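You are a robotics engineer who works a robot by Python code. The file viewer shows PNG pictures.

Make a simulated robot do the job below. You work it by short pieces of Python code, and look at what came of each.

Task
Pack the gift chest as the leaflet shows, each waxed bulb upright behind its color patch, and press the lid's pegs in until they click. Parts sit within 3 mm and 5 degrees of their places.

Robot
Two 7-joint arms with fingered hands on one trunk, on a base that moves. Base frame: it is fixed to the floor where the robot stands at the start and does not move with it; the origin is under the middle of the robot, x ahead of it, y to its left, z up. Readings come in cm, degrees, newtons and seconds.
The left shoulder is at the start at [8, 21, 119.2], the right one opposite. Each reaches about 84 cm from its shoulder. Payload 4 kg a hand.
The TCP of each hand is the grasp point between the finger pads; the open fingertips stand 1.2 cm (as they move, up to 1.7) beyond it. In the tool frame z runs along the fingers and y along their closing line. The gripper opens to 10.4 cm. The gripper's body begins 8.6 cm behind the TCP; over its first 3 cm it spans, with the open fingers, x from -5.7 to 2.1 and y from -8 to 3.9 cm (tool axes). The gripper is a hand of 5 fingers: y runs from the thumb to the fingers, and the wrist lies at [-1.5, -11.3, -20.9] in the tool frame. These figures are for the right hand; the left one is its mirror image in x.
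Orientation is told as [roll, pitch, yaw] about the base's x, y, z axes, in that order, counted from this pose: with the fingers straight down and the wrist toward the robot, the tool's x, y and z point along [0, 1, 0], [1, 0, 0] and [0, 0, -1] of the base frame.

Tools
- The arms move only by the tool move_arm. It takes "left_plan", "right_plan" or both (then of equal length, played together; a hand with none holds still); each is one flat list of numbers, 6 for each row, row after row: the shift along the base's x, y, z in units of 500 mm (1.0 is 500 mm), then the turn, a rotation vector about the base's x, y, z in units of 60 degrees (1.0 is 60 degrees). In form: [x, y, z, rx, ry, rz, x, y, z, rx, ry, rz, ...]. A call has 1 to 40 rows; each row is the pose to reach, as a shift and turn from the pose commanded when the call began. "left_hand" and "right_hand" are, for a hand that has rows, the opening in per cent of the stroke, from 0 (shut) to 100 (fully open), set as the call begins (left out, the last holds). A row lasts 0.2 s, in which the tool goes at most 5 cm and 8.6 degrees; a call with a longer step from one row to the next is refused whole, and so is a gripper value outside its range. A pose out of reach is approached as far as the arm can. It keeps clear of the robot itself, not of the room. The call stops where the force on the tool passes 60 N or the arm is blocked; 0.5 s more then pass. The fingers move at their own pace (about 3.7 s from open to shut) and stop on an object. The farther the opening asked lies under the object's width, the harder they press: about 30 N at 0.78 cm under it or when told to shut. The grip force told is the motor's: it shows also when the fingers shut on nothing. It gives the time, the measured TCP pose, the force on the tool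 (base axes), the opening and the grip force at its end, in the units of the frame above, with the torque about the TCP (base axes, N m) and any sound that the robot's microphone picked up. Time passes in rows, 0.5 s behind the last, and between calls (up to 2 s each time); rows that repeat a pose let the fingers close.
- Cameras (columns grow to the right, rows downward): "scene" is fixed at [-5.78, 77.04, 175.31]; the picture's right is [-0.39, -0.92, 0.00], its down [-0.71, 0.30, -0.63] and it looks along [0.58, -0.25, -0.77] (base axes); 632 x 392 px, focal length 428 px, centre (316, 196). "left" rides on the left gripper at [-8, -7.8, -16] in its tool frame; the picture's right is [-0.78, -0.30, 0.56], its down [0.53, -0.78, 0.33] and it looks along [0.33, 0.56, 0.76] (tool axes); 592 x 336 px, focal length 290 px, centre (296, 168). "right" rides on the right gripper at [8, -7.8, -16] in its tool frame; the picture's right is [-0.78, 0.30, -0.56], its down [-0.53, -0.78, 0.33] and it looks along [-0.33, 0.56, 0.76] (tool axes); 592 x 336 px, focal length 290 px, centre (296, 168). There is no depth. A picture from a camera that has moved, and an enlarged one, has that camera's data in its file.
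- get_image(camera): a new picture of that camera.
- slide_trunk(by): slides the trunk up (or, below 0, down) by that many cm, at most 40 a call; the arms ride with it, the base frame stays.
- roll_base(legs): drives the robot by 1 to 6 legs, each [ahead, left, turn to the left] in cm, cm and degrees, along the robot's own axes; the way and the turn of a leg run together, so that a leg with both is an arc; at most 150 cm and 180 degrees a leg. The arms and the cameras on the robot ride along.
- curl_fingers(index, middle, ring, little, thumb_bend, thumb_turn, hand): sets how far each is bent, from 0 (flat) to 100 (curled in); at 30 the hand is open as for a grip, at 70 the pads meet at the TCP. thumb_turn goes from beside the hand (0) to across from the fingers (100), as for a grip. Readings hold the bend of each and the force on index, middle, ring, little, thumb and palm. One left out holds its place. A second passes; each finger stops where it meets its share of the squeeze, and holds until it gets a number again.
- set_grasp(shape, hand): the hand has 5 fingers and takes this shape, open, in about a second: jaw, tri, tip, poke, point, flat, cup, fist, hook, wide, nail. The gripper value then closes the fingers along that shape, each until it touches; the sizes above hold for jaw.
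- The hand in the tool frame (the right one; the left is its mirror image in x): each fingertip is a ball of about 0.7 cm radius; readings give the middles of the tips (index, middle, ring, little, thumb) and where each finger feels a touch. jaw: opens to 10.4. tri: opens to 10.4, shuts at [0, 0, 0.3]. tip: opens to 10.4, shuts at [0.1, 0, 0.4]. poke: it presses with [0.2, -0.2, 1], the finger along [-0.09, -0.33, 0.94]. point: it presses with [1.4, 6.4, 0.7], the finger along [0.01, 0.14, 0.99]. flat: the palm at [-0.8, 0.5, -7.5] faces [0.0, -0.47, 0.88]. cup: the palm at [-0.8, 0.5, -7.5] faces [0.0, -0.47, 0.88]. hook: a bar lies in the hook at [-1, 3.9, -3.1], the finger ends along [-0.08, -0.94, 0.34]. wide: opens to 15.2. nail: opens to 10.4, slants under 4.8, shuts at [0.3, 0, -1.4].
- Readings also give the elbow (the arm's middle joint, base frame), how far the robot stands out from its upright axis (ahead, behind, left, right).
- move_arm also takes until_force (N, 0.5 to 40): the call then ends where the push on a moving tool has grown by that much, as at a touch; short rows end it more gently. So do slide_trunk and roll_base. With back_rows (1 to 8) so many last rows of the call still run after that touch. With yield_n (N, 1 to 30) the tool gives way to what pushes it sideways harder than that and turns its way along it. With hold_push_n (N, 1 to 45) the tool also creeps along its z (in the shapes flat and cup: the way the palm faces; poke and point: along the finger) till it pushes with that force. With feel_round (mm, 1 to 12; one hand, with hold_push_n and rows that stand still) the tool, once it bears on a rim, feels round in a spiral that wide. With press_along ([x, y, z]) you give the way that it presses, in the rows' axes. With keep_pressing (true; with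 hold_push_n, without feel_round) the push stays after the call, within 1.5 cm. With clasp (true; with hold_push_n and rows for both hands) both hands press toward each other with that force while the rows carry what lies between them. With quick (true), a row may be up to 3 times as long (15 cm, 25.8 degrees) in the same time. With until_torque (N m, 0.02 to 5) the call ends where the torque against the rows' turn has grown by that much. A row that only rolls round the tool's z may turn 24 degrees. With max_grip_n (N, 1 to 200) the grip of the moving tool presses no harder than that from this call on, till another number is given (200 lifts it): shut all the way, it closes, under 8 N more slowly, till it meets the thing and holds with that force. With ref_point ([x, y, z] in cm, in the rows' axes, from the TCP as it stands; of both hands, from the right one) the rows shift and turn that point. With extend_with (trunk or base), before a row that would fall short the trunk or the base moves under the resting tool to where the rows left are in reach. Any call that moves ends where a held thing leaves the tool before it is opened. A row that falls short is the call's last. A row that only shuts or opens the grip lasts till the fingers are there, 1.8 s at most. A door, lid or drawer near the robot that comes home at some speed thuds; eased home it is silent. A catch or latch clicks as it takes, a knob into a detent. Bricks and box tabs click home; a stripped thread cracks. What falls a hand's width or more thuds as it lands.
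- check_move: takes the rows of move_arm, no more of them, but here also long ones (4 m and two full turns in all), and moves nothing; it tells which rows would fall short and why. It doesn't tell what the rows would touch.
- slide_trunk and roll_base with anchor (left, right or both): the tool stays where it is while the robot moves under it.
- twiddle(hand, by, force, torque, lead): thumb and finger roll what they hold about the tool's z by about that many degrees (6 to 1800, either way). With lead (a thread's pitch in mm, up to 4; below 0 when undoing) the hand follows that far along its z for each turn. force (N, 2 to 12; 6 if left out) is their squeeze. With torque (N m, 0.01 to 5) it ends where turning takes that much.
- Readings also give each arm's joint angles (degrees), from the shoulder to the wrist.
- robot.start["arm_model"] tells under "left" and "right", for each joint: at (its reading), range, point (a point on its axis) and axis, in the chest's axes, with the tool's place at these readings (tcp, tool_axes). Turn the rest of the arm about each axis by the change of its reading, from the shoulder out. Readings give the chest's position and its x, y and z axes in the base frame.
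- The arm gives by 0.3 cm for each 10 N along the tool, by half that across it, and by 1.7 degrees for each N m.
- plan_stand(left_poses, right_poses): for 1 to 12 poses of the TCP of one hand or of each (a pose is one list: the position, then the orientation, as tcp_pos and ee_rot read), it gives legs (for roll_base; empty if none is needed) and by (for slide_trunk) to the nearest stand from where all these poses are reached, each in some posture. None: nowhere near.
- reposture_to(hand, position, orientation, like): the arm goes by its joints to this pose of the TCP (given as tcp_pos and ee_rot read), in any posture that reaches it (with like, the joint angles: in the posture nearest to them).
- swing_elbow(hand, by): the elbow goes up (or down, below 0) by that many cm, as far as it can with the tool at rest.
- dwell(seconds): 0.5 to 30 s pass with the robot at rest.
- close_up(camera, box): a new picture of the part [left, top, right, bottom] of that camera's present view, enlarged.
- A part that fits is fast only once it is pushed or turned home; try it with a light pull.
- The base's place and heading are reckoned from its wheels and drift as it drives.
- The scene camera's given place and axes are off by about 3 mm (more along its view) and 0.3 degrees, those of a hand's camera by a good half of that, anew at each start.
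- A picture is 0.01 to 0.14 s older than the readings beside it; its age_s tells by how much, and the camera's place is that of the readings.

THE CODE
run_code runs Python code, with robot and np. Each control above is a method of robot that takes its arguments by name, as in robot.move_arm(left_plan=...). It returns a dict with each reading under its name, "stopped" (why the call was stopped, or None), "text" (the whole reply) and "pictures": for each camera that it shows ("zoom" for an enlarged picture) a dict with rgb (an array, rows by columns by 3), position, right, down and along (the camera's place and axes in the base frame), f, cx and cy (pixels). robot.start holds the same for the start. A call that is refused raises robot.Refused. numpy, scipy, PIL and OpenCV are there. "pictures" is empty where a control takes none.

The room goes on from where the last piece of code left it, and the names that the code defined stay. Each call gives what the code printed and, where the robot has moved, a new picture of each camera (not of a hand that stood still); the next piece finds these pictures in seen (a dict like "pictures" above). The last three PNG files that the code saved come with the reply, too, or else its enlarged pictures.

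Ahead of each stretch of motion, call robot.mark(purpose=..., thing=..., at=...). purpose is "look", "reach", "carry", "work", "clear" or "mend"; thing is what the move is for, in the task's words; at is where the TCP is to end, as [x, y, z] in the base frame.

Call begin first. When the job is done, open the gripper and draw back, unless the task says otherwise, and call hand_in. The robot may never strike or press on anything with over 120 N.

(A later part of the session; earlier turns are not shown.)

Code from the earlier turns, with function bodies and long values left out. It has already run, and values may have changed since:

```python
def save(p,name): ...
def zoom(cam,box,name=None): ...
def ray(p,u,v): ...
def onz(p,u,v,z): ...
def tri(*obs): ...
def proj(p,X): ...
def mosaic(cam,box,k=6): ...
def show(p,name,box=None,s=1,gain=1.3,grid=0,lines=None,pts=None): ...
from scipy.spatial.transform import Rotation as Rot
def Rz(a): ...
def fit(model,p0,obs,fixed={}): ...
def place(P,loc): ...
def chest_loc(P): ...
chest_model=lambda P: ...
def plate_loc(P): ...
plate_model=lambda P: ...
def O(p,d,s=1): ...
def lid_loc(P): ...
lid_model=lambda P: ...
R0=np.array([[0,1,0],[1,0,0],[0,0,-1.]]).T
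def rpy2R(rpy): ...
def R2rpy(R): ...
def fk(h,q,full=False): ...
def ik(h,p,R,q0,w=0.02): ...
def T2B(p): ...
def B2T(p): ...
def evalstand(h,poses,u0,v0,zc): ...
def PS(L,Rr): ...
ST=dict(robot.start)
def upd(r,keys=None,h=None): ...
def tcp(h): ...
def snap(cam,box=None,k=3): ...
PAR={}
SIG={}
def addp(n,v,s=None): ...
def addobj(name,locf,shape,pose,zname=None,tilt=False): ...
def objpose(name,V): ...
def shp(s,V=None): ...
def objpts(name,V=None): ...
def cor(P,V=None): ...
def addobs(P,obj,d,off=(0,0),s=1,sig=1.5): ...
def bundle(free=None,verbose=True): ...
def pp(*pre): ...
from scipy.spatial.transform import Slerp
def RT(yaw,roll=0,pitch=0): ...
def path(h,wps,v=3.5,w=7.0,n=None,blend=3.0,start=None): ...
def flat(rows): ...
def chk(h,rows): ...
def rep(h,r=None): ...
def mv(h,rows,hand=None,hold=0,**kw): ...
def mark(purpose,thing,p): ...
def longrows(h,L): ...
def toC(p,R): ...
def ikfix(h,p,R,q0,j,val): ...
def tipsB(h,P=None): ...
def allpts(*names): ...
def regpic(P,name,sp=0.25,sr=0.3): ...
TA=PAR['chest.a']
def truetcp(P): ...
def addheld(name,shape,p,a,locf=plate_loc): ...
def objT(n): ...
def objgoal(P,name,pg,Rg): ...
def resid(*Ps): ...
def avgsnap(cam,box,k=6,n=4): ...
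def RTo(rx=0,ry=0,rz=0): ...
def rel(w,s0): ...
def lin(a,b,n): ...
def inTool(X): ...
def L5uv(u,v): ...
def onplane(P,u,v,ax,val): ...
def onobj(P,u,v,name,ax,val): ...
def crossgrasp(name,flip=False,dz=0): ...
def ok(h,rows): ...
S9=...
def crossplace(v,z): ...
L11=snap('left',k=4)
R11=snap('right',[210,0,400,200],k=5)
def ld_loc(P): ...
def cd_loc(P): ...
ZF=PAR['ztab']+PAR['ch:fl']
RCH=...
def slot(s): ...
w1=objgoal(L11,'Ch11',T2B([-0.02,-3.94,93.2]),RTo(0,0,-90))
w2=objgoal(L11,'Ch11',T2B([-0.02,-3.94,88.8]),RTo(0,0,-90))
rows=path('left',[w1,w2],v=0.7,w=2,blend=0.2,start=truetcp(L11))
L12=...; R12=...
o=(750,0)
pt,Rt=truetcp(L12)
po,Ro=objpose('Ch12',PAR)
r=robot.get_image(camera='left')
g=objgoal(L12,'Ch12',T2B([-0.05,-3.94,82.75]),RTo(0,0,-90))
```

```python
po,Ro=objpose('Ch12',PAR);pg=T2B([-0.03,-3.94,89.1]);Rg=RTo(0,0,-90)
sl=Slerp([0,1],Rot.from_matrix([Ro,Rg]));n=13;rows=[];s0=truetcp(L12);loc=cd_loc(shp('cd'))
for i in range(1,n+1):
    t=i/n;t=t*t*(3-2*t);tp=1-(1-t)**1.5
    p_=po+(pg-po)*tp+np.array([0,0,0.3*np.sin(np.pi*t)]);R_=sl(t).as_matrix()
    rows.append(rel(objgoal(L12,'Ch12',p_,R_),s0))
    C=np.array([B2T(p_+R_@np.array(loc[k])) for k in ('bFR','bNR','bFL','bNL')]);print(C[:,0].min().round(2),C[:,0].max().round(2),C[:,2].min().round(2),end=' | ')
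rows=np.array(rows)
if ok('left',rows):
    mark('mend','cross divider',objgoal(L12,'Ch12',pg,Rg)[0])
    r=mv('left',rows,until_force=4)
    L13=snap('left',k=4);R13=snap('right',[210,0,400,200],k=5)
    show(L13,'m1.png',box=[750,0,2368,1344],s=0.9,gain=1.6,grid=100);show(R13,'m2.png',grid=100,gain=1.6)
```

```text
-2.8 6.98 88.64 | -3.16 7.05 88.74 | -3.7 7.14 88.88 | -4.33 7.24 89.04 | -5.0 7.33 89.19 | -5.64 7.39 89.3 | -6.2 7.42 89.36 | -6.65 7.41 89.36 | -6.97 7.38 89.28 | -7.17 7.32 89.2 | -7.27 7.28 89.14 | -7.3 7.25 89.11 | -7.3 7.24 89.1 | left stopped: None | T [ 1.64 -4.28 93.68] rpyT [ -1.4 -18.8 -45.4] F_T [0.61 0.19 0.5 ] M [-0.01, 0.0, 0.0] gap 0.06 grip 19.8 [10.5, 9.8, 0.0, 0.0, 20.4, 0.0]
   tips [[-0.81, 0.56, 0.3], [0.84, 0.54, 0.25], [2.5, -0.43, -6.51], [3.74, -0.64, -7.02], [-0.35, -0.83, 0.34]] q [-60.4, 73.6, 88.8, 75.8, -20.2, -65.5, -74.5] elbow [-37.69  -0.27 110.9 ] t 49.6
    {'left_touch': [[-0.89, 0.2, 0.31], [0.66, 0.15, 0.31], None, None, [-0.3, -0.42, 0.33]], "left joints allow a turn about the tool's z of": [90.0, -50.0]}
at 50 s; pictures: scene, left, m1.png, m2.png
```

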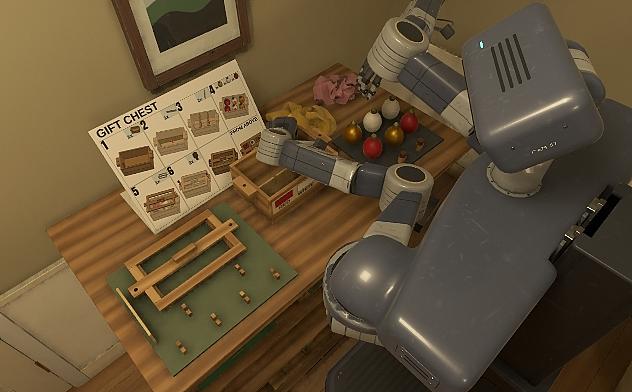

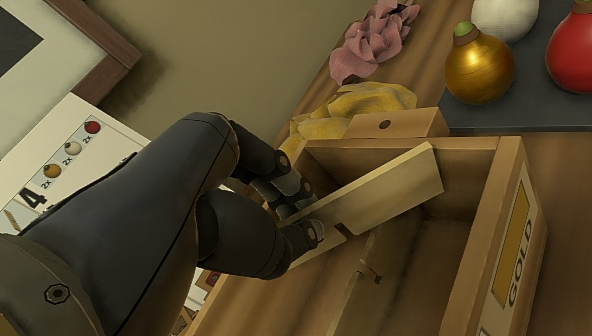

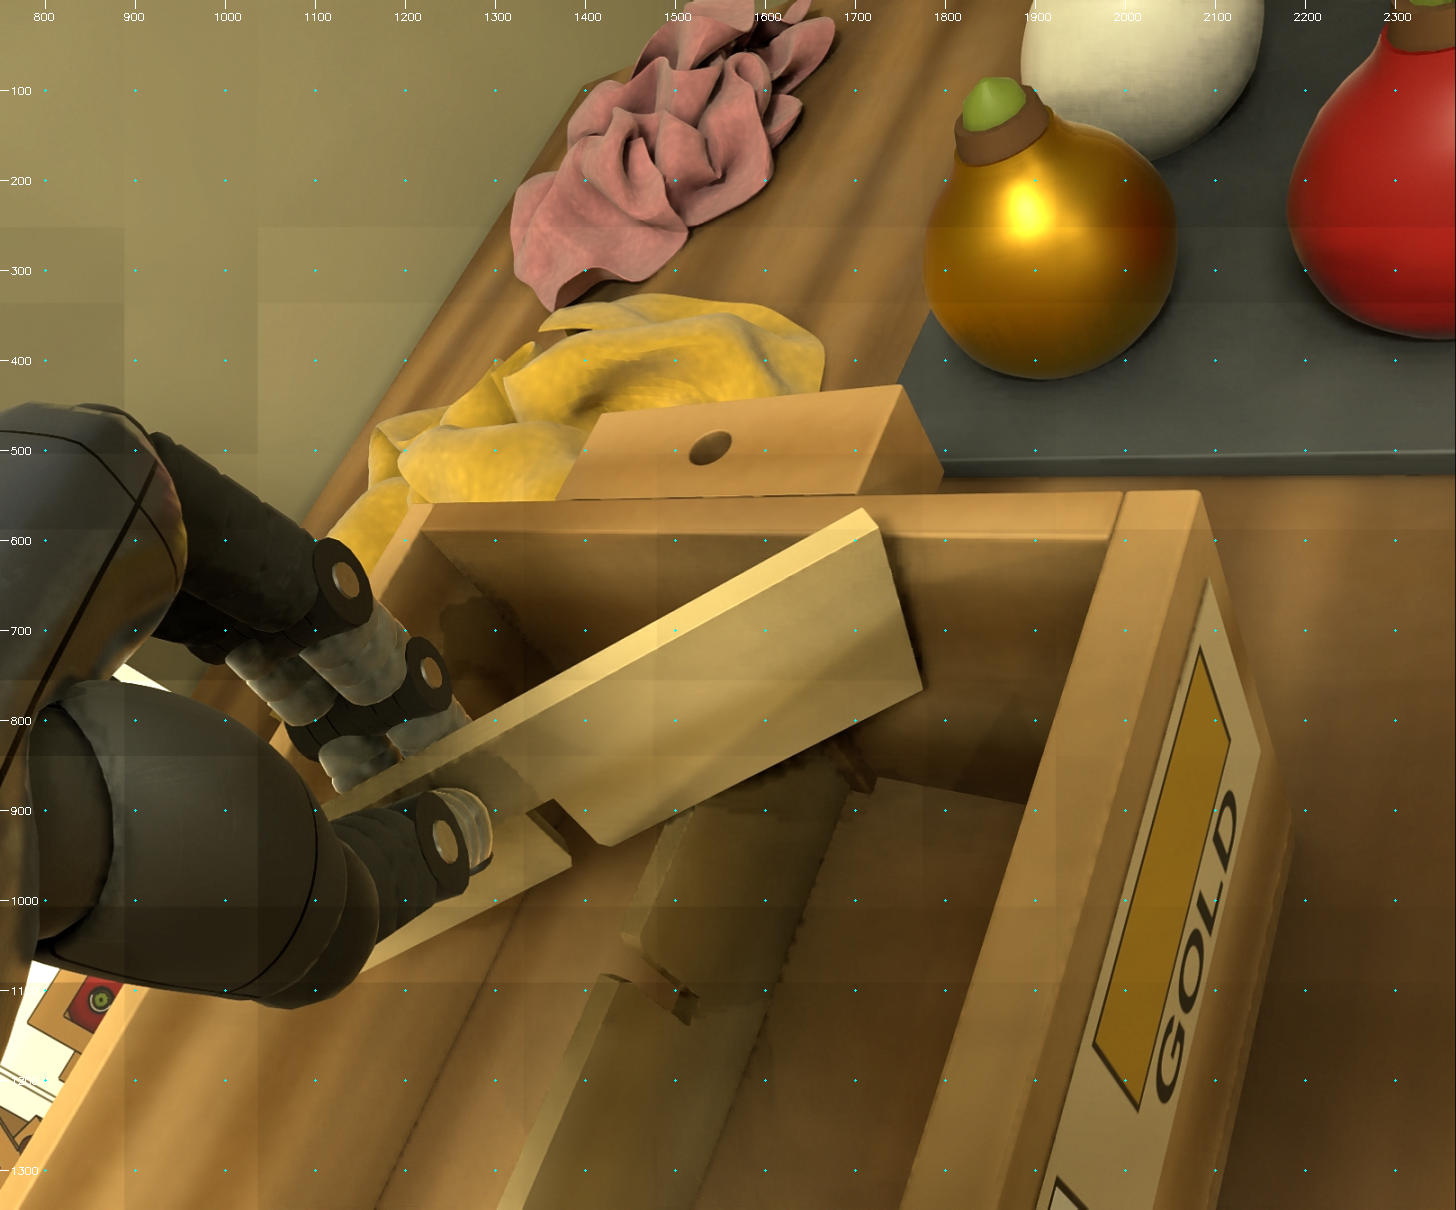

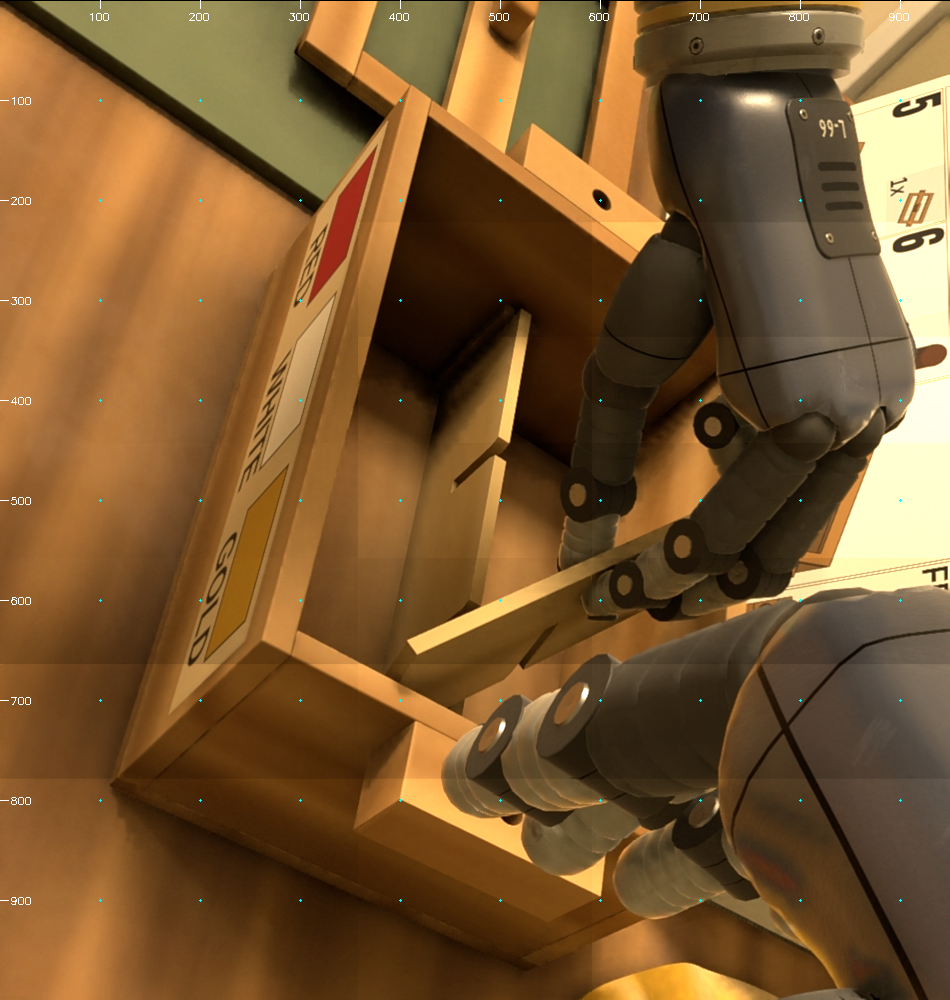

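```python
addheld('Ch13','cd',T2B([1,-6,89]),TA-45,cd_loc)
regpic(L13,'L13');regpic(R13,'R13');o=(750,0)
addobs(L13,'chest',dict(NR=(1200,490),iNR=(1109,540),eNR=(902,384),erNR=(856,494),hR=(710.5,448),eFR=(602,414),erFR=(555,500),iFR=(422,531)),o,0.9)
addobs(R13,'chest',dict(NL=(410,86),iNL=(427,116),NR=(263,640),iNR=(298,629),bNR=(111,784),eNL=(531,123),erNR=(416,720),eNR=(400,799),ebNR=(355,829),eFR=(600,895),hL=(601,199.5)))
addobs(L13,'Ch13',dict(FR=(863,507),NR=(879,527),bNR=(922,689),mbN=(571,866),maN=(611,847),raN=(553,799),rbN=(526,813)),o,0.9)
addobs(R13,'Ch13',dict(NR=(407,640),FR=(414,655)))
bundle(['Ch13','L13','R13'],False);pp('L13','R13');objT('Ch13');resid(L13,R13)
def inhand(P,n):
    pt,Rt=truetcp(P);po,Ro=objpose(n,PAR);print('normal in tool',Rt.T@Ro[:,0],'up',Rt.T@Ro[:,2],'origin',Rt.T@(po-pt),'tips in obj',[(Ro.T@(pt+Rt@t-po)).round(2).tolist() for t in P['tips'][P['cam']][[0,1,4]]])
inhand(L13,'Ch13')
po,Ro=objpose('Ch13',PAR);pg=T2B([-0.03,-3.94,89.0]);Rg=RTo(0,0,-90)
sl=Slerp([0,1],Rot.from_matrix([Ro,Rg]));n=13;rows=[];s0=truetcp(L13)
for i in range(1,n+1):
    t=i/n;t=t*t*(3-2*t);tp=1-(1-t)**2
    p_=po+(pg-po)*tp+np.array([0,0,0.3*np.sin(np.pi*t)]);R_=sl(t).as_matrix()
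    rows.append(rel(objgoal(L13,'Ch13',p_,R_),s0))
    C=np.array([B2T(p_+R_@np.array(loc[k])) for k in ('bFR','bNR','bFL','bNL')]);print(C[:,0].min().round(2),C[:,0].max().round(2),C[:,2].min().round(2),end=' | ')
rows=np.array(rows);print(ok('left',rows))
```

```text
{'L13.p0': -0.04, 'L13.r0': 0.27, 'L13.p1': -0.19, 'L13.r1': -0.17, 'L13.p2': -0.12, 'L13.r2': 0.1, 'R13.p0': -0.21, 'R13.r0': -0.03, 'R13.p1': -0.14, 'R13.r1': 0.06, 'R13.p2': 0.04, 'R13.r2': 0.04}
Ch13 T [ 1.39 -5.68 88.87] rpyT [  6.44 -10.35 -43.07]
L13 chest rms 1.0 {}
R13 chest rms 0.6 {}
L13 Ch13 rms 0.5 {}
R13 Ch13 rms 1.3 {}
normal in tool [0.04 0.99 0.15] up [-0.14  0.15 -0.98] origin [-0.97 -0.78  4.76] tips in obj [[0.68, 0.77, 4.55], [0.72, 2.41, 4.37], [-0.67, 1.25, 4.24]]
-3.72 6.41 88.06 | -4.05 6.48 88.12 | -4.52 6.59 88.23 | -5.08 6.72 88.37 | -5.64 6.86 88.51 | -6.16 6.99 88.65 | -6.6 7.1 88.76 | -6.93 7.17 88.85 | -7.14 7.22 88.91 | -7.25 7.25 88.95 | -7.3 7.25 88.98 | -7.3 7.24 88.99 | -7.3 7.24 89.0 | True
at 50 s; pictures: scene
```

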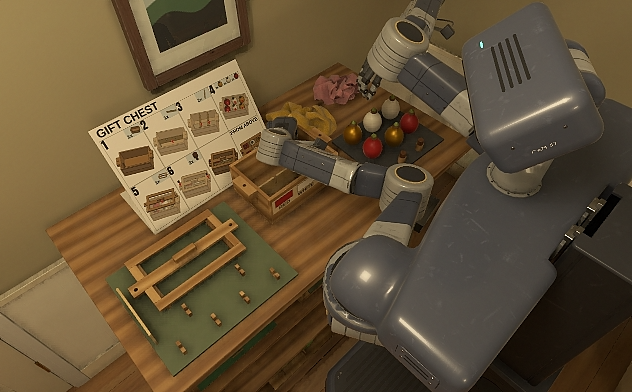

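```python
mark('mend','cross divider',objgoal(L13,'Ch13',pg,Rg)[0])
r=mv('left',rows,hand=0,max_grip_n=8,until_force=4)
L14=snap('left',k=4);R14=snap('right',[210,0,400,200],k=5)
show(L14,'m1.png',box=[750,0,2368,1344],s=0.9,gain=1.6,grid=100);show(R14,'m2.png',grid=100,gain=1.6)
```

```text
left stopped: None | T [ 1.7  -4.08 93.43] rpyT [ -8.3  -8.9 -91. ] F_T [0.29 0.21 0.6 ] M [0.02, 0.02, 0.0] gap 0.26 grip 7.7 [3.8, 3.4, 0.1, 0.0, 7.3, 0.0]
   tips [[-0.83, 0.72, 0.4], [0.86, 0.63, 0.35], [2.5, -0.43, -6.51], [3.64, -0.59, -7.14], [0.1, -0.98, 0.31]] q [-23.1, 81.2, 76.5, 15.9, -28.0, -88.4, -84.0] elbow [-23.81  12.61 114.12] t 53.3
    {'left_touch': [[-0.87, 0.21, 0.33], [0.95, 0.13, 0.39], None, None, [0.12, -0.39, 0.34]], "left joints allow a turn about the tool's z of": [0.0, -150.0]}
at 53 s; pictures: scene, left, m1.png, m2.png
```

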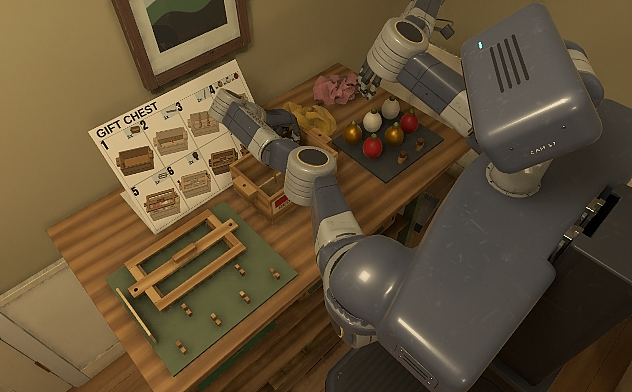

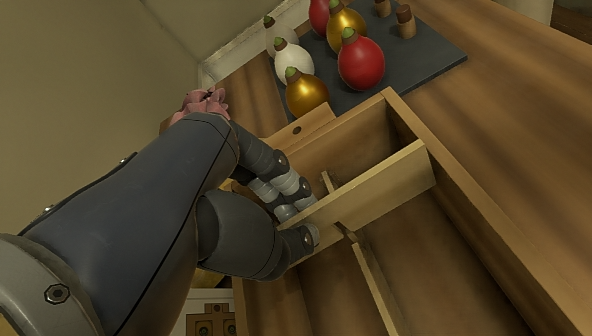

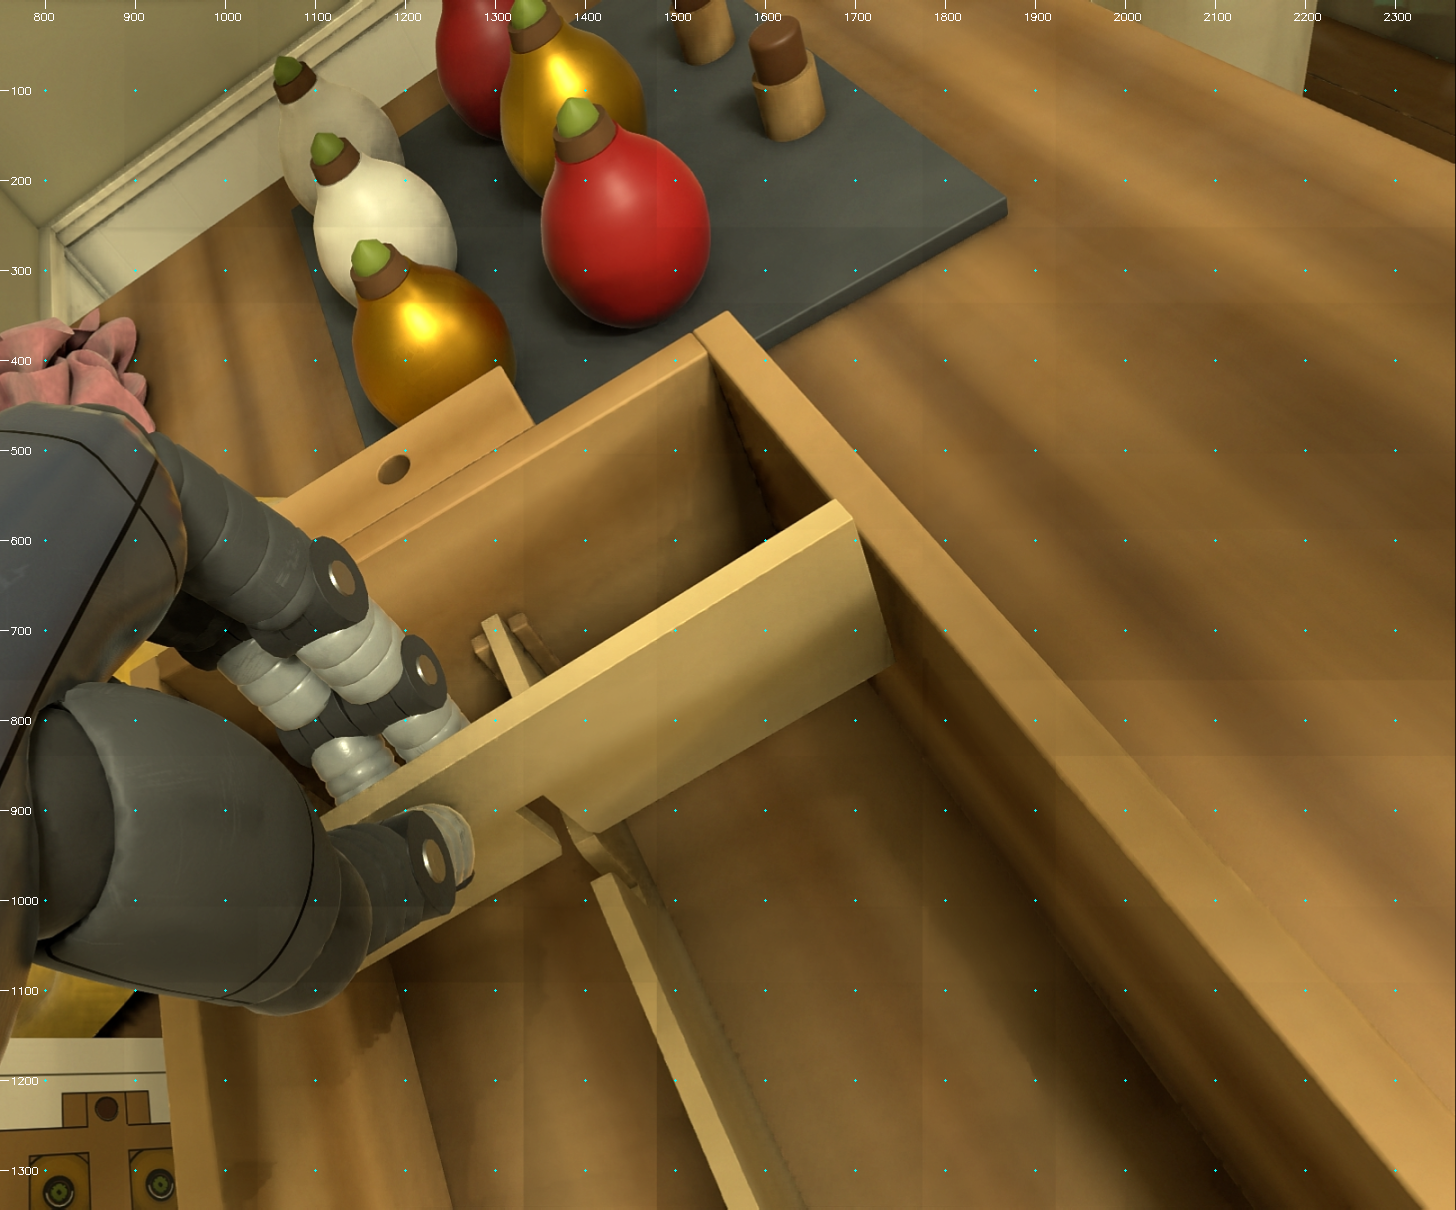

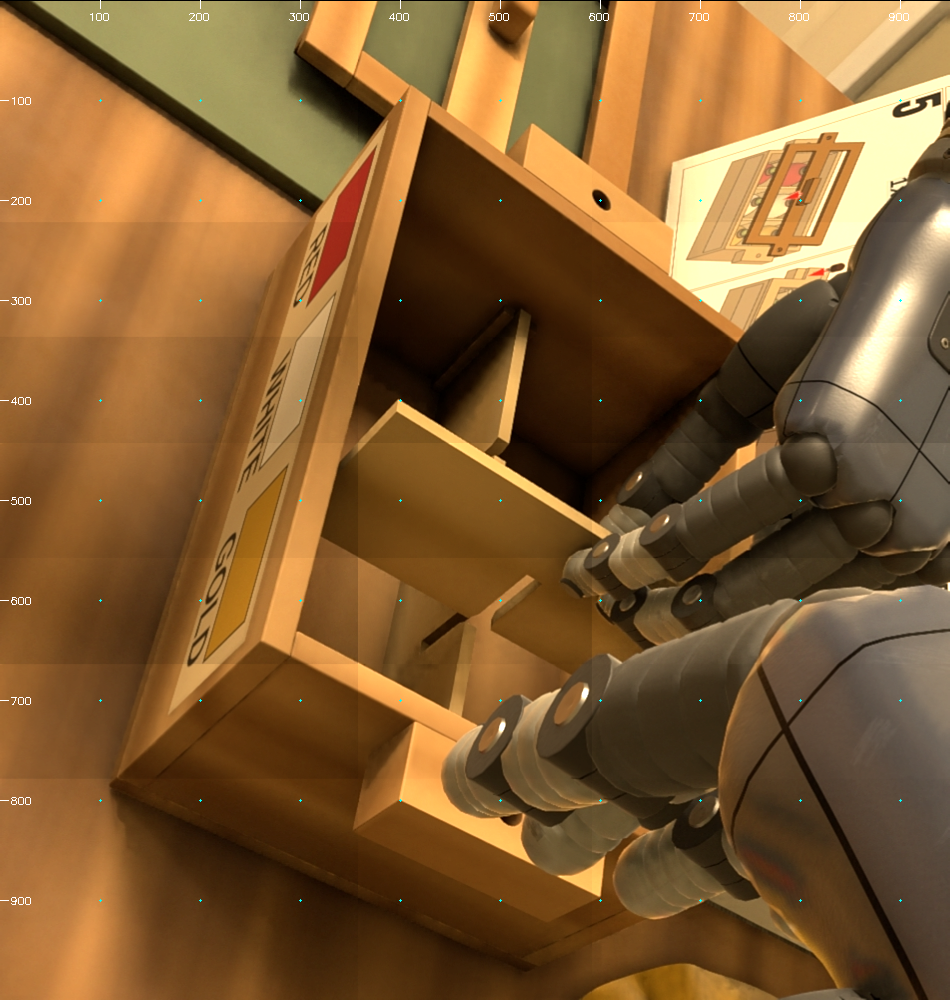

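```python
addheld('Ch14','cd',T2B([0,-3.9,89]),TA-90,cd_loc)
regpic(L14,'L14');regpic(R14,'R14');o=(750,0)
RCH2=dict(NL=(409,86),iNL=(426,116),NR=(263,640),iNR=(298,629),bNR=(111,784),eNL=(531,123),erNR=(416,720),eNR=(400,799),ebNR=(355,829),eFR=(600,895),hL=(601,199.5))
addobs(L14,'chest',dict(NR=(728,310),iNR=(708,352),eNR=(501,365),erNR=(532,425),hR=(394,469.5)),o,0.9)
addobs(L14,'LDp',dict(NR=(498,615),FR=(481,624),mRaF=(579,848),mRbF=(591,883),mRbN=(610,873)),o,0.9)
addobs(R14,'chest',RCH2)
addobs(L14,'Ch14',dict(FR=(835,499),NR=(853,518),bNR=(893,662),mbN=(561,854),maN=(599,832),raN=(543,796),rbN=(517,811)),o,0.9)
addobs(R14,'Ch14',dict(NR=(398,400),FR=(396,411),mbF=(491,629),raF=(528,575)))
bundle(['Ch14','L14','R14'],False);pp('L14','R14');objT('Ch14');resid(L14,R14);inhand(L14,'Ch14')
s0=truetcp(L14)
a=rel(objgoal(L14,'Ch14',T2B([-0.02,-3.94,88.6]),RTo(0,0,-90)),s0);b=rel(objgoal(L14,'Ch14',T2B([-0.07,-3.94,82.6]),RTo(0,0,-90)),s0)
print(a,b)
rows=np.array(lin(0*a,a,2)+[a]+lin(a,b,15));print(ok('left',rows))
```

```text
{'L14.p0': 0.07, 'L14.r0': -0.09, 'L14.p1': 0.02, 'L14.r1': -0.02, 'L14.p2': -0.12, 'L14.r2': -0.04, 'R14.p0': -0.19, 'R14.r0': 0.04, 'R14.p1': -0.14, 'R14.r1': 0.11, 'R14.p2': -0.02, 'R14.r2': 0.04}
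Ch14 T [ 0.05 -4.4  88.81] rpyT [ -1.94  -4.85 -87.24]
L14 chest rms 1.3 {'erNR': [3.0, 1.0]}
L14 LDp rms 1.5 {}
R14 chest rms 0.7 {}
L14 Ch14 rms 0.7 {}
R14 Ch14 rms 0.7 {}
normal in tool [0.08 1.   0.06] up [-0.12  0.07 -0.99] origin [-1.03 -0.39  4.7 ] tips in obj [[0.86, 0.64, 4.32], [0.89, 2.33, 4.17], [-0.77, 1.69, 4.18]]
[-0.19 -0.08 -0.16  5.23  0.05 -2.67] [-0.24 -0.1  -6.16  5.23  0.05 -2.67]
True
at 53 s; pictures: scene
```

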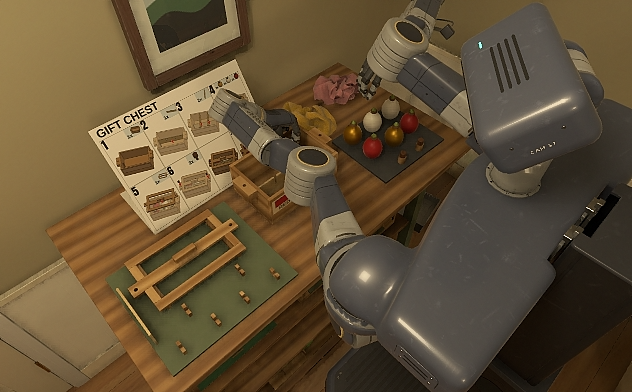

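```python
rows=np.array(lin(0*a,a,3)+[a]+lin(a,b,17))
mark('carry','cross divider',s0[0]+b[:3])
r=mv('left',rows,until_force=3)
print(ST['chest position'])
L15=snap('left',k=4);R15=snap('right',[210,0,400,200],k=5)
show(L15,'m1.png',box=[750,0,2368,1344],s=0.9,gain=1.6,grid=100);show(R15,'m2.png',grid=100,gain=1.6)
```

```text
left stopped: stopped in row 17 (left hand): the force on the tool changed by as much as was asked; the commanded pose now lies on the row's line, as far along as the tool got | T [ 1.65 -4.15 89.33] rpyT [ -7.1  -3.6 -93.6] F_T [0.76 0.03 0.6 ] M [0.01, 0.0, 0.03] gap 0.22 grip 8.1 [5.3, 3.5, 0.0, 0.1, 8.1, 0.0]
   tips [[-0.83, 0.72, 0.4], [0.86, 0.63, 0.35], [2.5, -0.43, -6.51], [3.64, -0.59, -7.14], [0.1, -0.98, 0.31]] q [-19.9, 79.7, 72.4, 5.5, -29.9, -81.7, -83.3] elbow [-23.4   14.01 113.41] t 57.3
    {'left_touch': [[-0.87, 0.35, 0.41], [0.93, 0.04, 0.25], None, None, [0.06, -0.37, 0.33]], "left joints allow a turn about the tool's z of": [0.0, -150.0], 'stopped in row 17 (left hand)': "the force on the tool changed by as much as was asked; the commanded pose now lies on the row's line, as far along as the tool got"}
[15.71, 37.62, 119.25]
at 57 s; pictures: scene, left, m1.png, m2.png
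```

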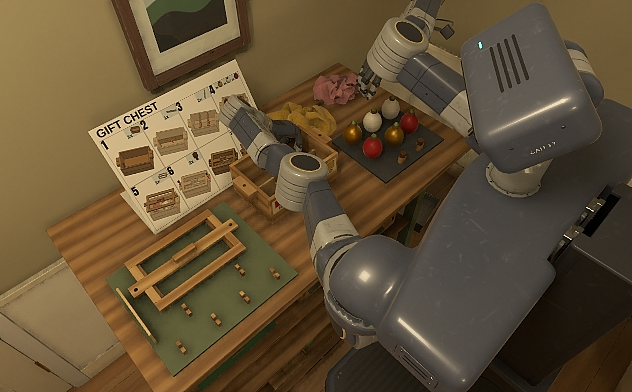

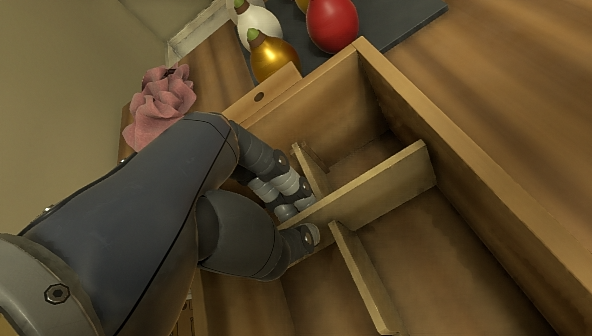

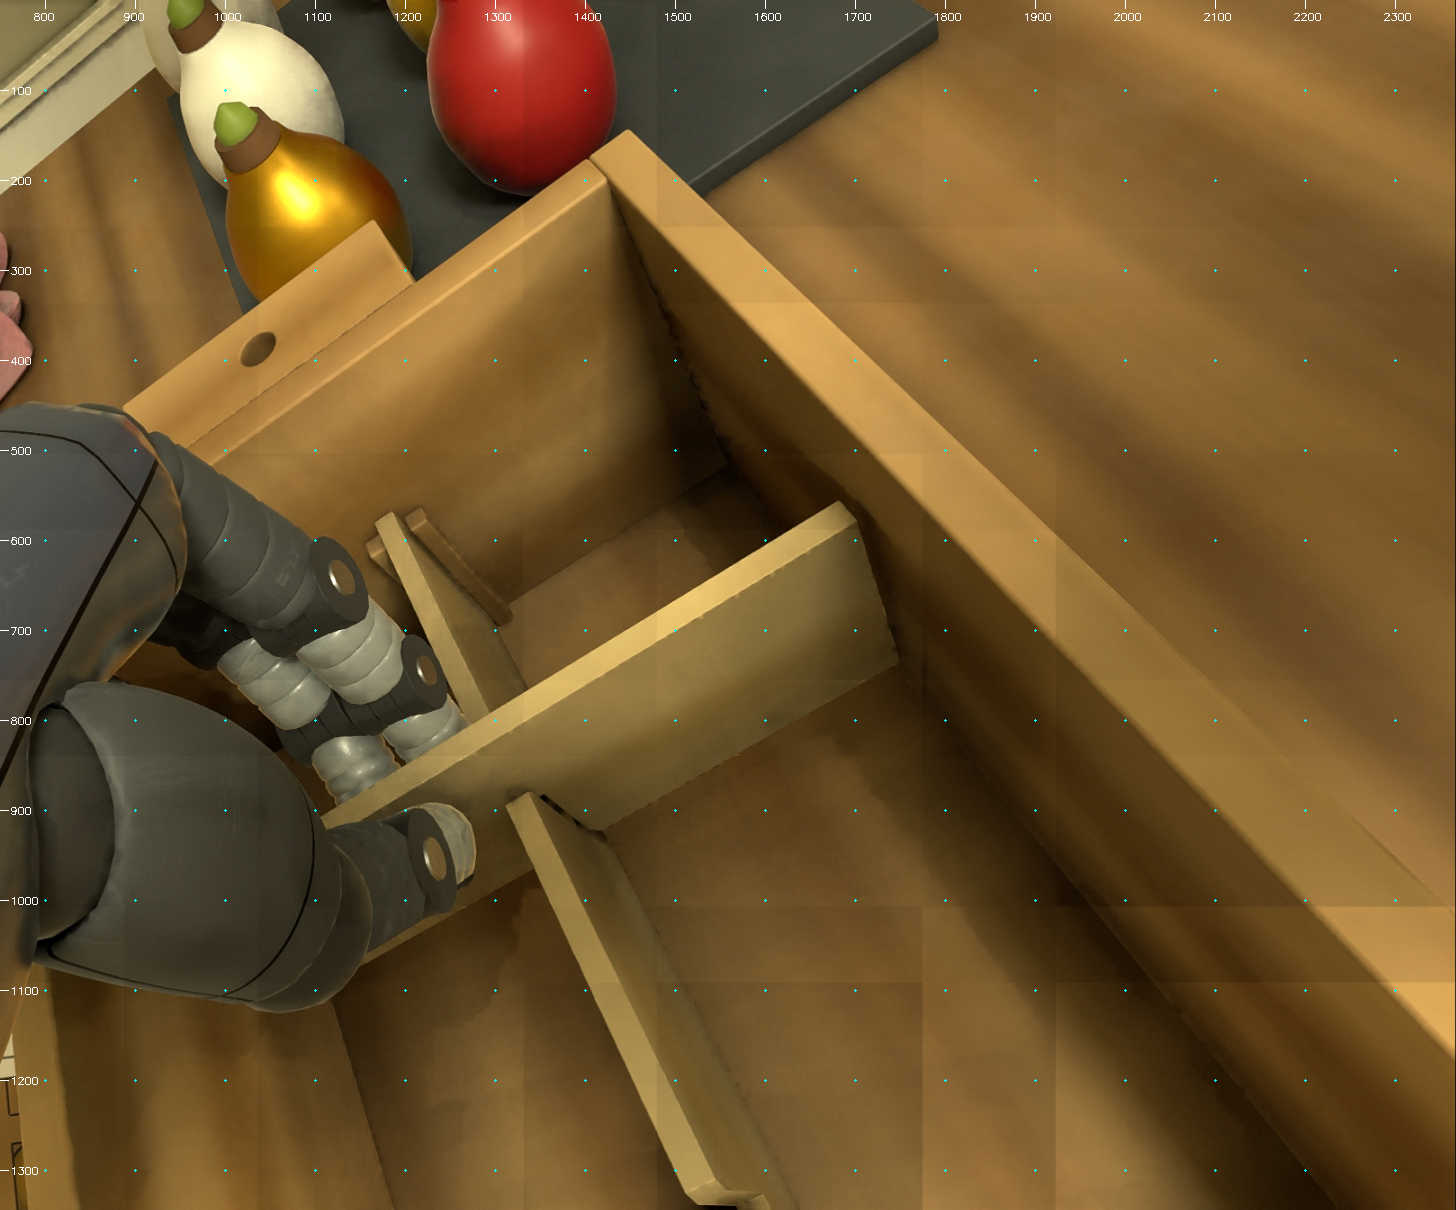

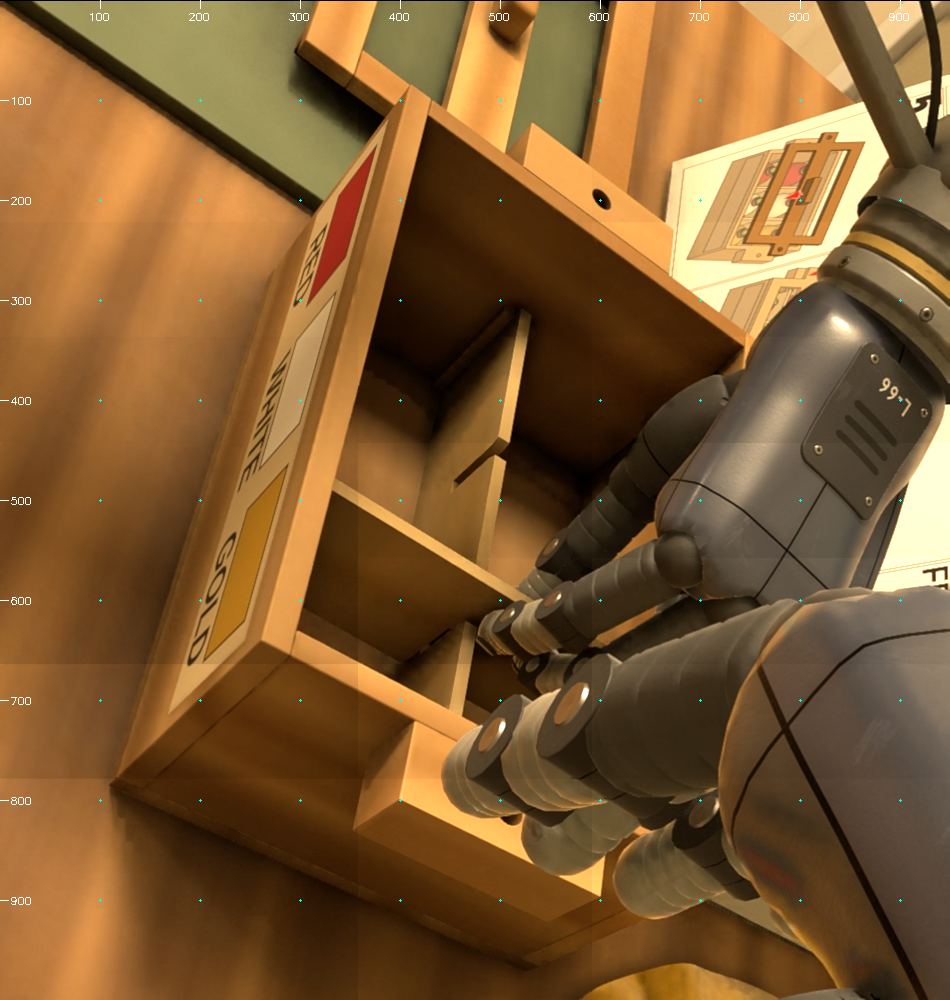

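```python
p,R=tcp('left');up=np.array([p[0],p[1],97])
mark('clear','cross divider',up)
r=mv('left',np.vstack([np.zeros((1,6)),path('left',[(up,R)],v=3)]),hand=20)
R16=snap('right',[210,0,400,200],k=5);show(R16,'m2.png',grid=100,gain=1.6)
def crossgrasp(name,flip=False,dz=0,off=2.5):
    po,Ro=objpose(name,PAR)
    if flip: Ro=Ro@Rz(180)
    return po+Ro@np.array([0.05,off,PAR['cd:H']-0.9+dz]),Ro@Rot.from_euler('xyz',[10,-3,-2],degrees=True).as_matrix()@R0
g=crossgrasp('C2',True,dz=4);print(B2T(g[0]),R2rpy(Rz(-TA)@g[1]))
rows=path('left',[(np.array([g[0][0],g[0][1],97]),g[1]),g],blend=4);print(ok('left',np.vstack([rows,rows[-1]+[0,0,-4,0,0,0]])))
```

```text
left stopped: None | T [ 1.47 -3.93 96.92] rpyT [ -7.1  -3.6 -93.6] F_T [-0.32  0.55 -0.2 ] M [-0.01, 0.0, 0.03] gap 2.19 grip 0.0 [0.0, 0.0, 0.0, 0.0, 0.0, 0.0]
   tips [[-0.79, 1.8, 0.42], [0.96, 1.72, 0.35], [2.5, -0.65, -5.47], [3.69, -0.81, -6.21], [0.02, -1.85, 0.34]] q [-25.0, 85.0, 70.8, 16.6, -29.0, -92.1, -81.2] elbow [-23.71  11.63 115.8 ] t 60.5
    {"left joints allow a turn about the tool's z of": [0.0, -150.0]}
[-6.08 50.76 91.54] [ 10.    -3.   -92.17]
True
at 61 s; pictures: scene, left, m2.png
```

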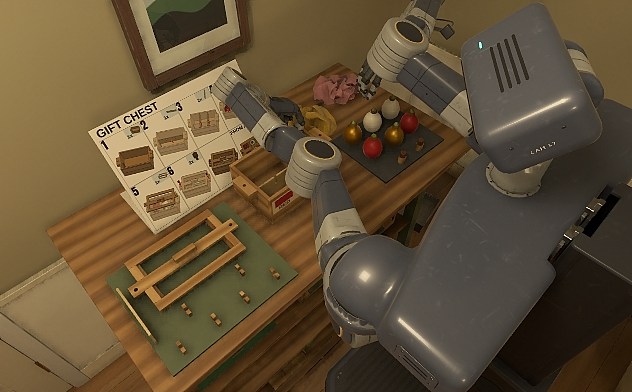

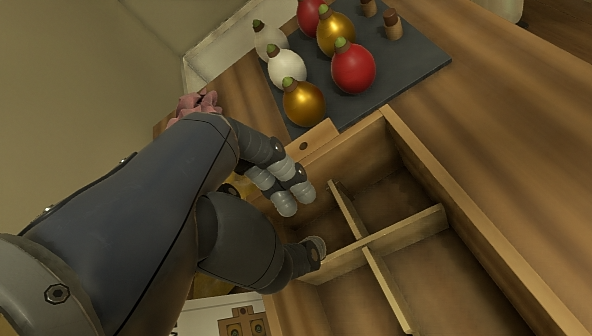

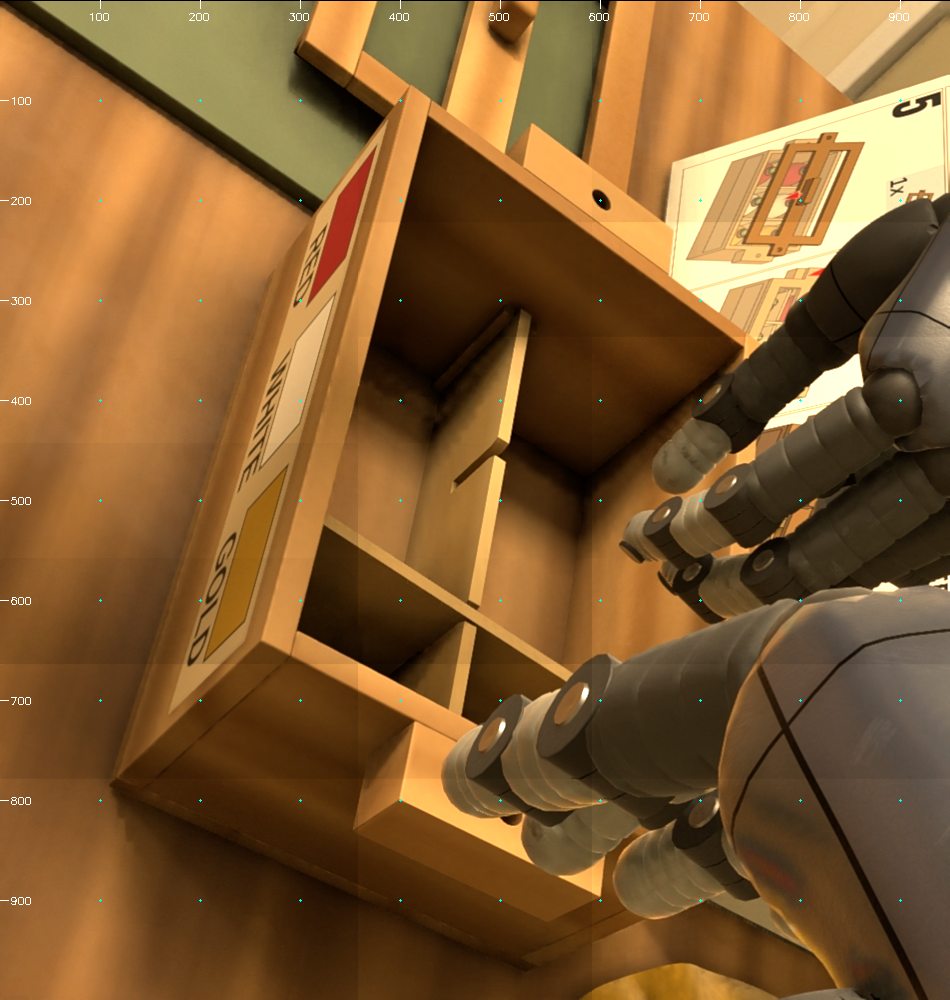

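```python
L16=snap('left',k=4)
mark('reach','cross divider',crossgrasp('C2',True)[0])
r=mv('left',rows)
L17=snap('left',k=4);show(cor(L17),'m1.png',box=[750,0,2368,1344],s=0.9,grid=100,pts=allpts('C2','lid','gmat','chest')+list(tipsB('left')))
```

```text
left stopped: None | T [-6.1  50.68 91.66] rpyT [ 10.1  -3.3 -92.5] F_T [ 0.4 -0.9 -0.4] M [-0.04, -0.03, 0.0] gap 2.19 grip 0.0 [0.0, 0.0, 0.1, 0.1, 0.0, 0.1]
   tips [[-0.79, 1.8, 0.42], [0.96, 1.72, 0.35], [2.5, -0.65, -5.47], [3.69, -0.81, -6.21], [0.02, -1.85, 0.34]] q [26.3, 85.7, 101.4, 30.9, -68.8, -110.7, -149.6] elbow [-22.8   37.65 117.23] t 65.4
    {"left joints allow a turn about the tool's z of": [40.0, -150.0]}
at 65 s; pictures: scene, left, m1.png
```

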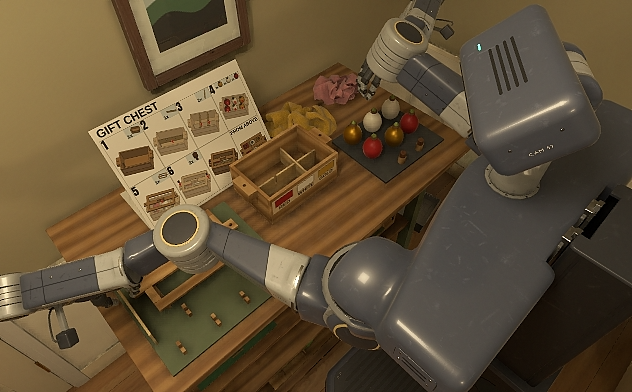

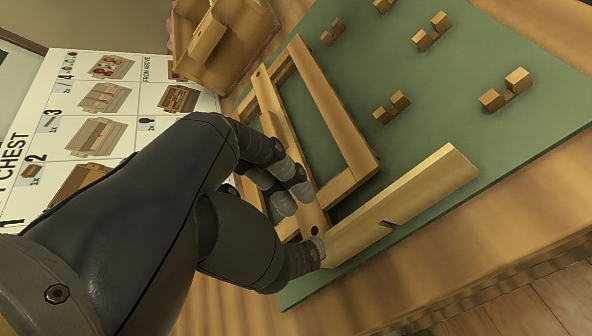

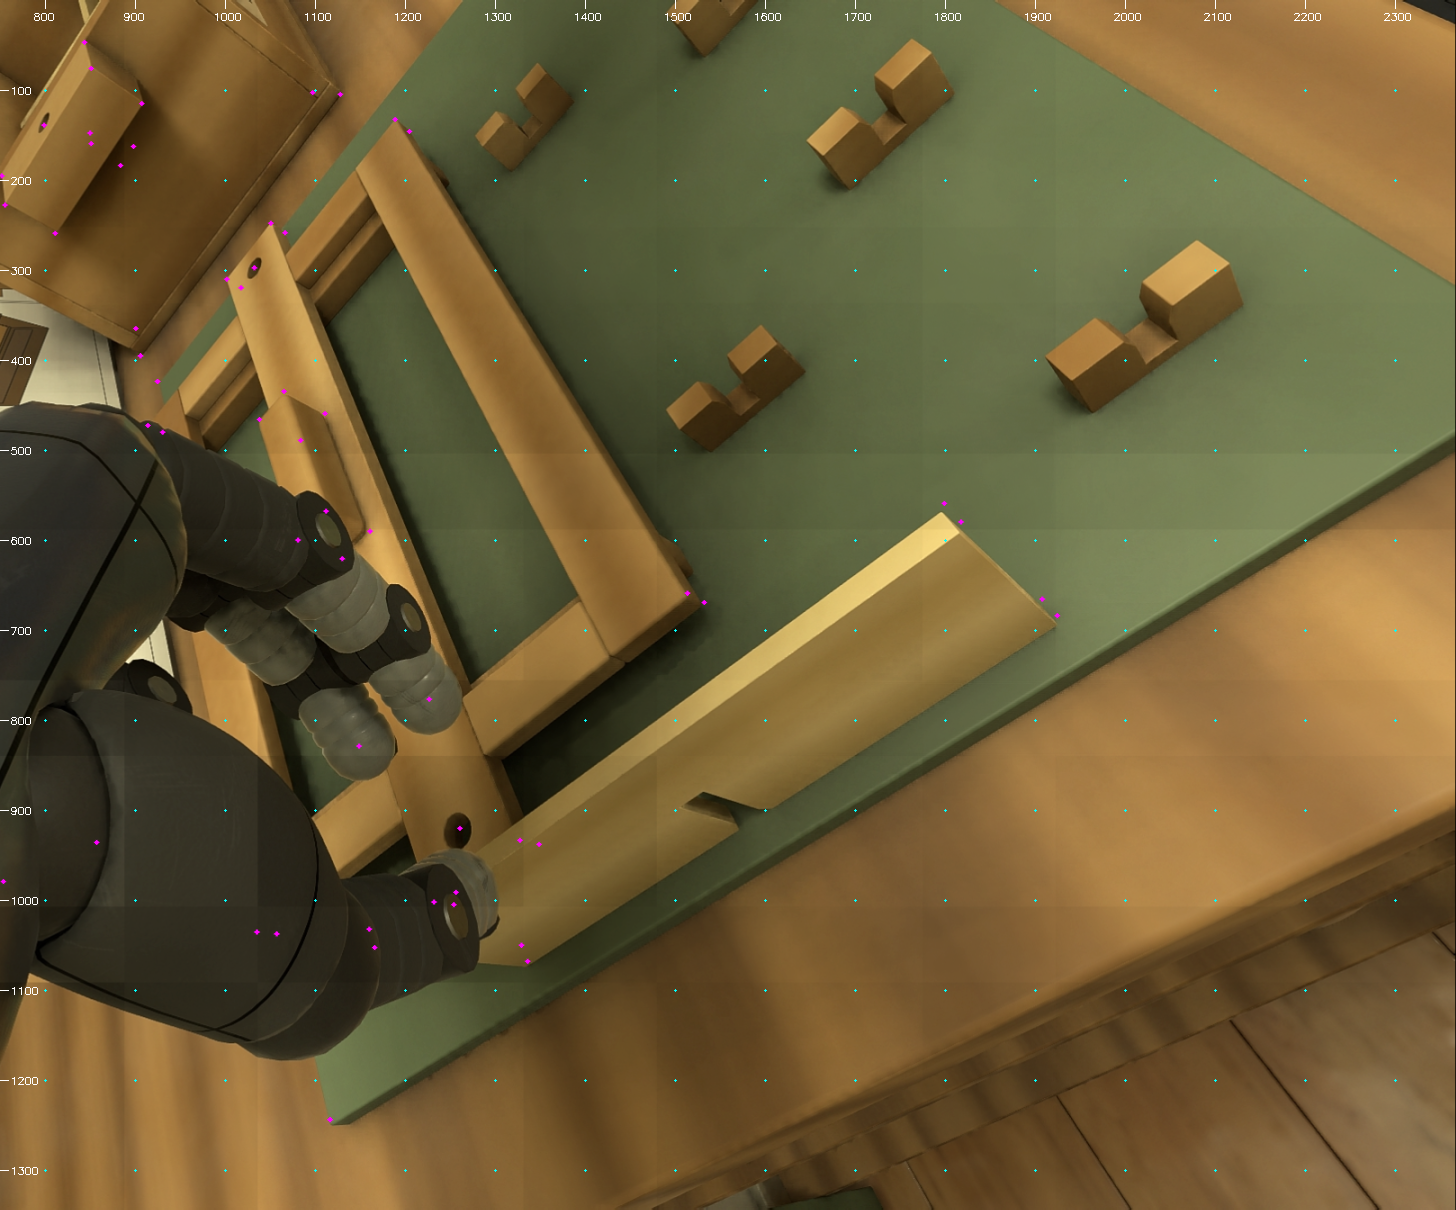

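```python
regpic(L17,'L17');o=(750,0)
addobs(L17,'C2',dict(NL=(941,512),FL=(959,531),bFL=(1057,626),bFR=(526,966)),o,0.9)
addobs(L17,'lid',dict(NR=(396,120),NL=(686,596),hL=(457.5,831),hR=(254,268),eNR=(271,224)),o,0.9)
addobs(L17,'chest',dict(hL=(44,122),bNL=(340,91)),o,0.9,sig=2)
bundle(['L17'],False);pp('L17');resid(L17)
g=crossgrasp('C2',True);print(B2T(truetcp(L17)[0]),B2T(g[0]))
r=mv('left',path('left',[g],v=1.5,start=truetcp(L17)))
r=mv('left',np.zeros((1,6)),hand=0,max_grip_n=8)
L18=snap('left',[230,100,530,336],k=3);show(cor(L18),'m1.png',grid=100,pts=allpts('C2')+list(tipsB('left')))
p,R=tcp('left')
def crossplace(v,z): 
    Ro=Rz(TA-90);return T2B([0,v,z])+Ro@np.array([0.05,2.5,PAR['cd:H']-0.9]),Ro@Rot.from_euler('xyz',[10,-3,-2],degrees=True).as_matrix()@R0
rows=path('left',[(np.array([p[0],p[1],97.5]),R),(T2B([0,25,99.3]),R),crossplace(3.66,94.2)],v=3,w=6,blend=4);print(len(rows),ok('left',rows))
```

```text
{'L17.p0': -0.1, 'L17.r0': 0.02, 'L17.p1': -0.19, 'L17.r1': -0.05, 'L17.p2': -0.03, 'L17.r2': 0.26}
L17 C2 rms 1.4 {'bFL': [-1.0, -3.0]}
L17 lid rms 1.0 {}
L17 chest rms 1.8 {}
[-6.21 50.59 91.64] [-6.08 50.76 87.54]
left stopped: None | T [-5.97 50.98 87.8 ] rpyT [  9.9  -3.4 -92.5] F_T [-0.7  0.7 -0.3] M [0.02, 0.05, 0.02] gap 2.19 grip 0.1 [0.1, 0.0, 0.0, 0.1, 0.0, 0.0]
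   tips [[-0.79, 1.8, 0.42], [0.96, 1.72, 0.35], [2.5, -0.65, -5.47], [3.69, -0.81, -6.21], [0.02, -1.85, 0.34]] q [29.1, 81.2, 101.2, 25.3, -66.9, -106.7, -149.1] elbow [-23.13  38.43 114.82] t 66.7
    {"left joints allow a turn about the tool's z of": [30.0, -160.0]}
left stopped: None | T [-6.   50.97 87.66] rpyT [ 10.   -3.4 -92.5] F_T [-0.03  0.76 -0.4 ] M [0.02, 0.03, 0.01] gap 0.14 grip 8.2 [3.6, 4.0, 0.0, 0.0, 7.5, 0.1]
   tips [[-0.91, 0.89, 0.43], [0.85, 0.71, 0.38], [2.51, -0.7, -5.96], [3.62, -0.8, -6.58], [0.04, -0.85, 0.31]] q [28.9, 81.2, 101.2, 25.6, -66.9, -106.7, -149.2] elbow [-23.14  38.5  114.89] t 68.6
    {'left_mean force': [-0.13, -0.21, 0.15], 'left_touch': [[-0.91, 0.36, 0.33], [0.88, 0.2, 0.3], None, None, [-0.02, -0.19, 0.19]], 'right_mean force': [0.01, -0.04, 0.02], "left joints allow a turn about the tool's z of": [30.0, -160.0]}
21 True
at 69 s; pictures: scene, left, m1.png
```

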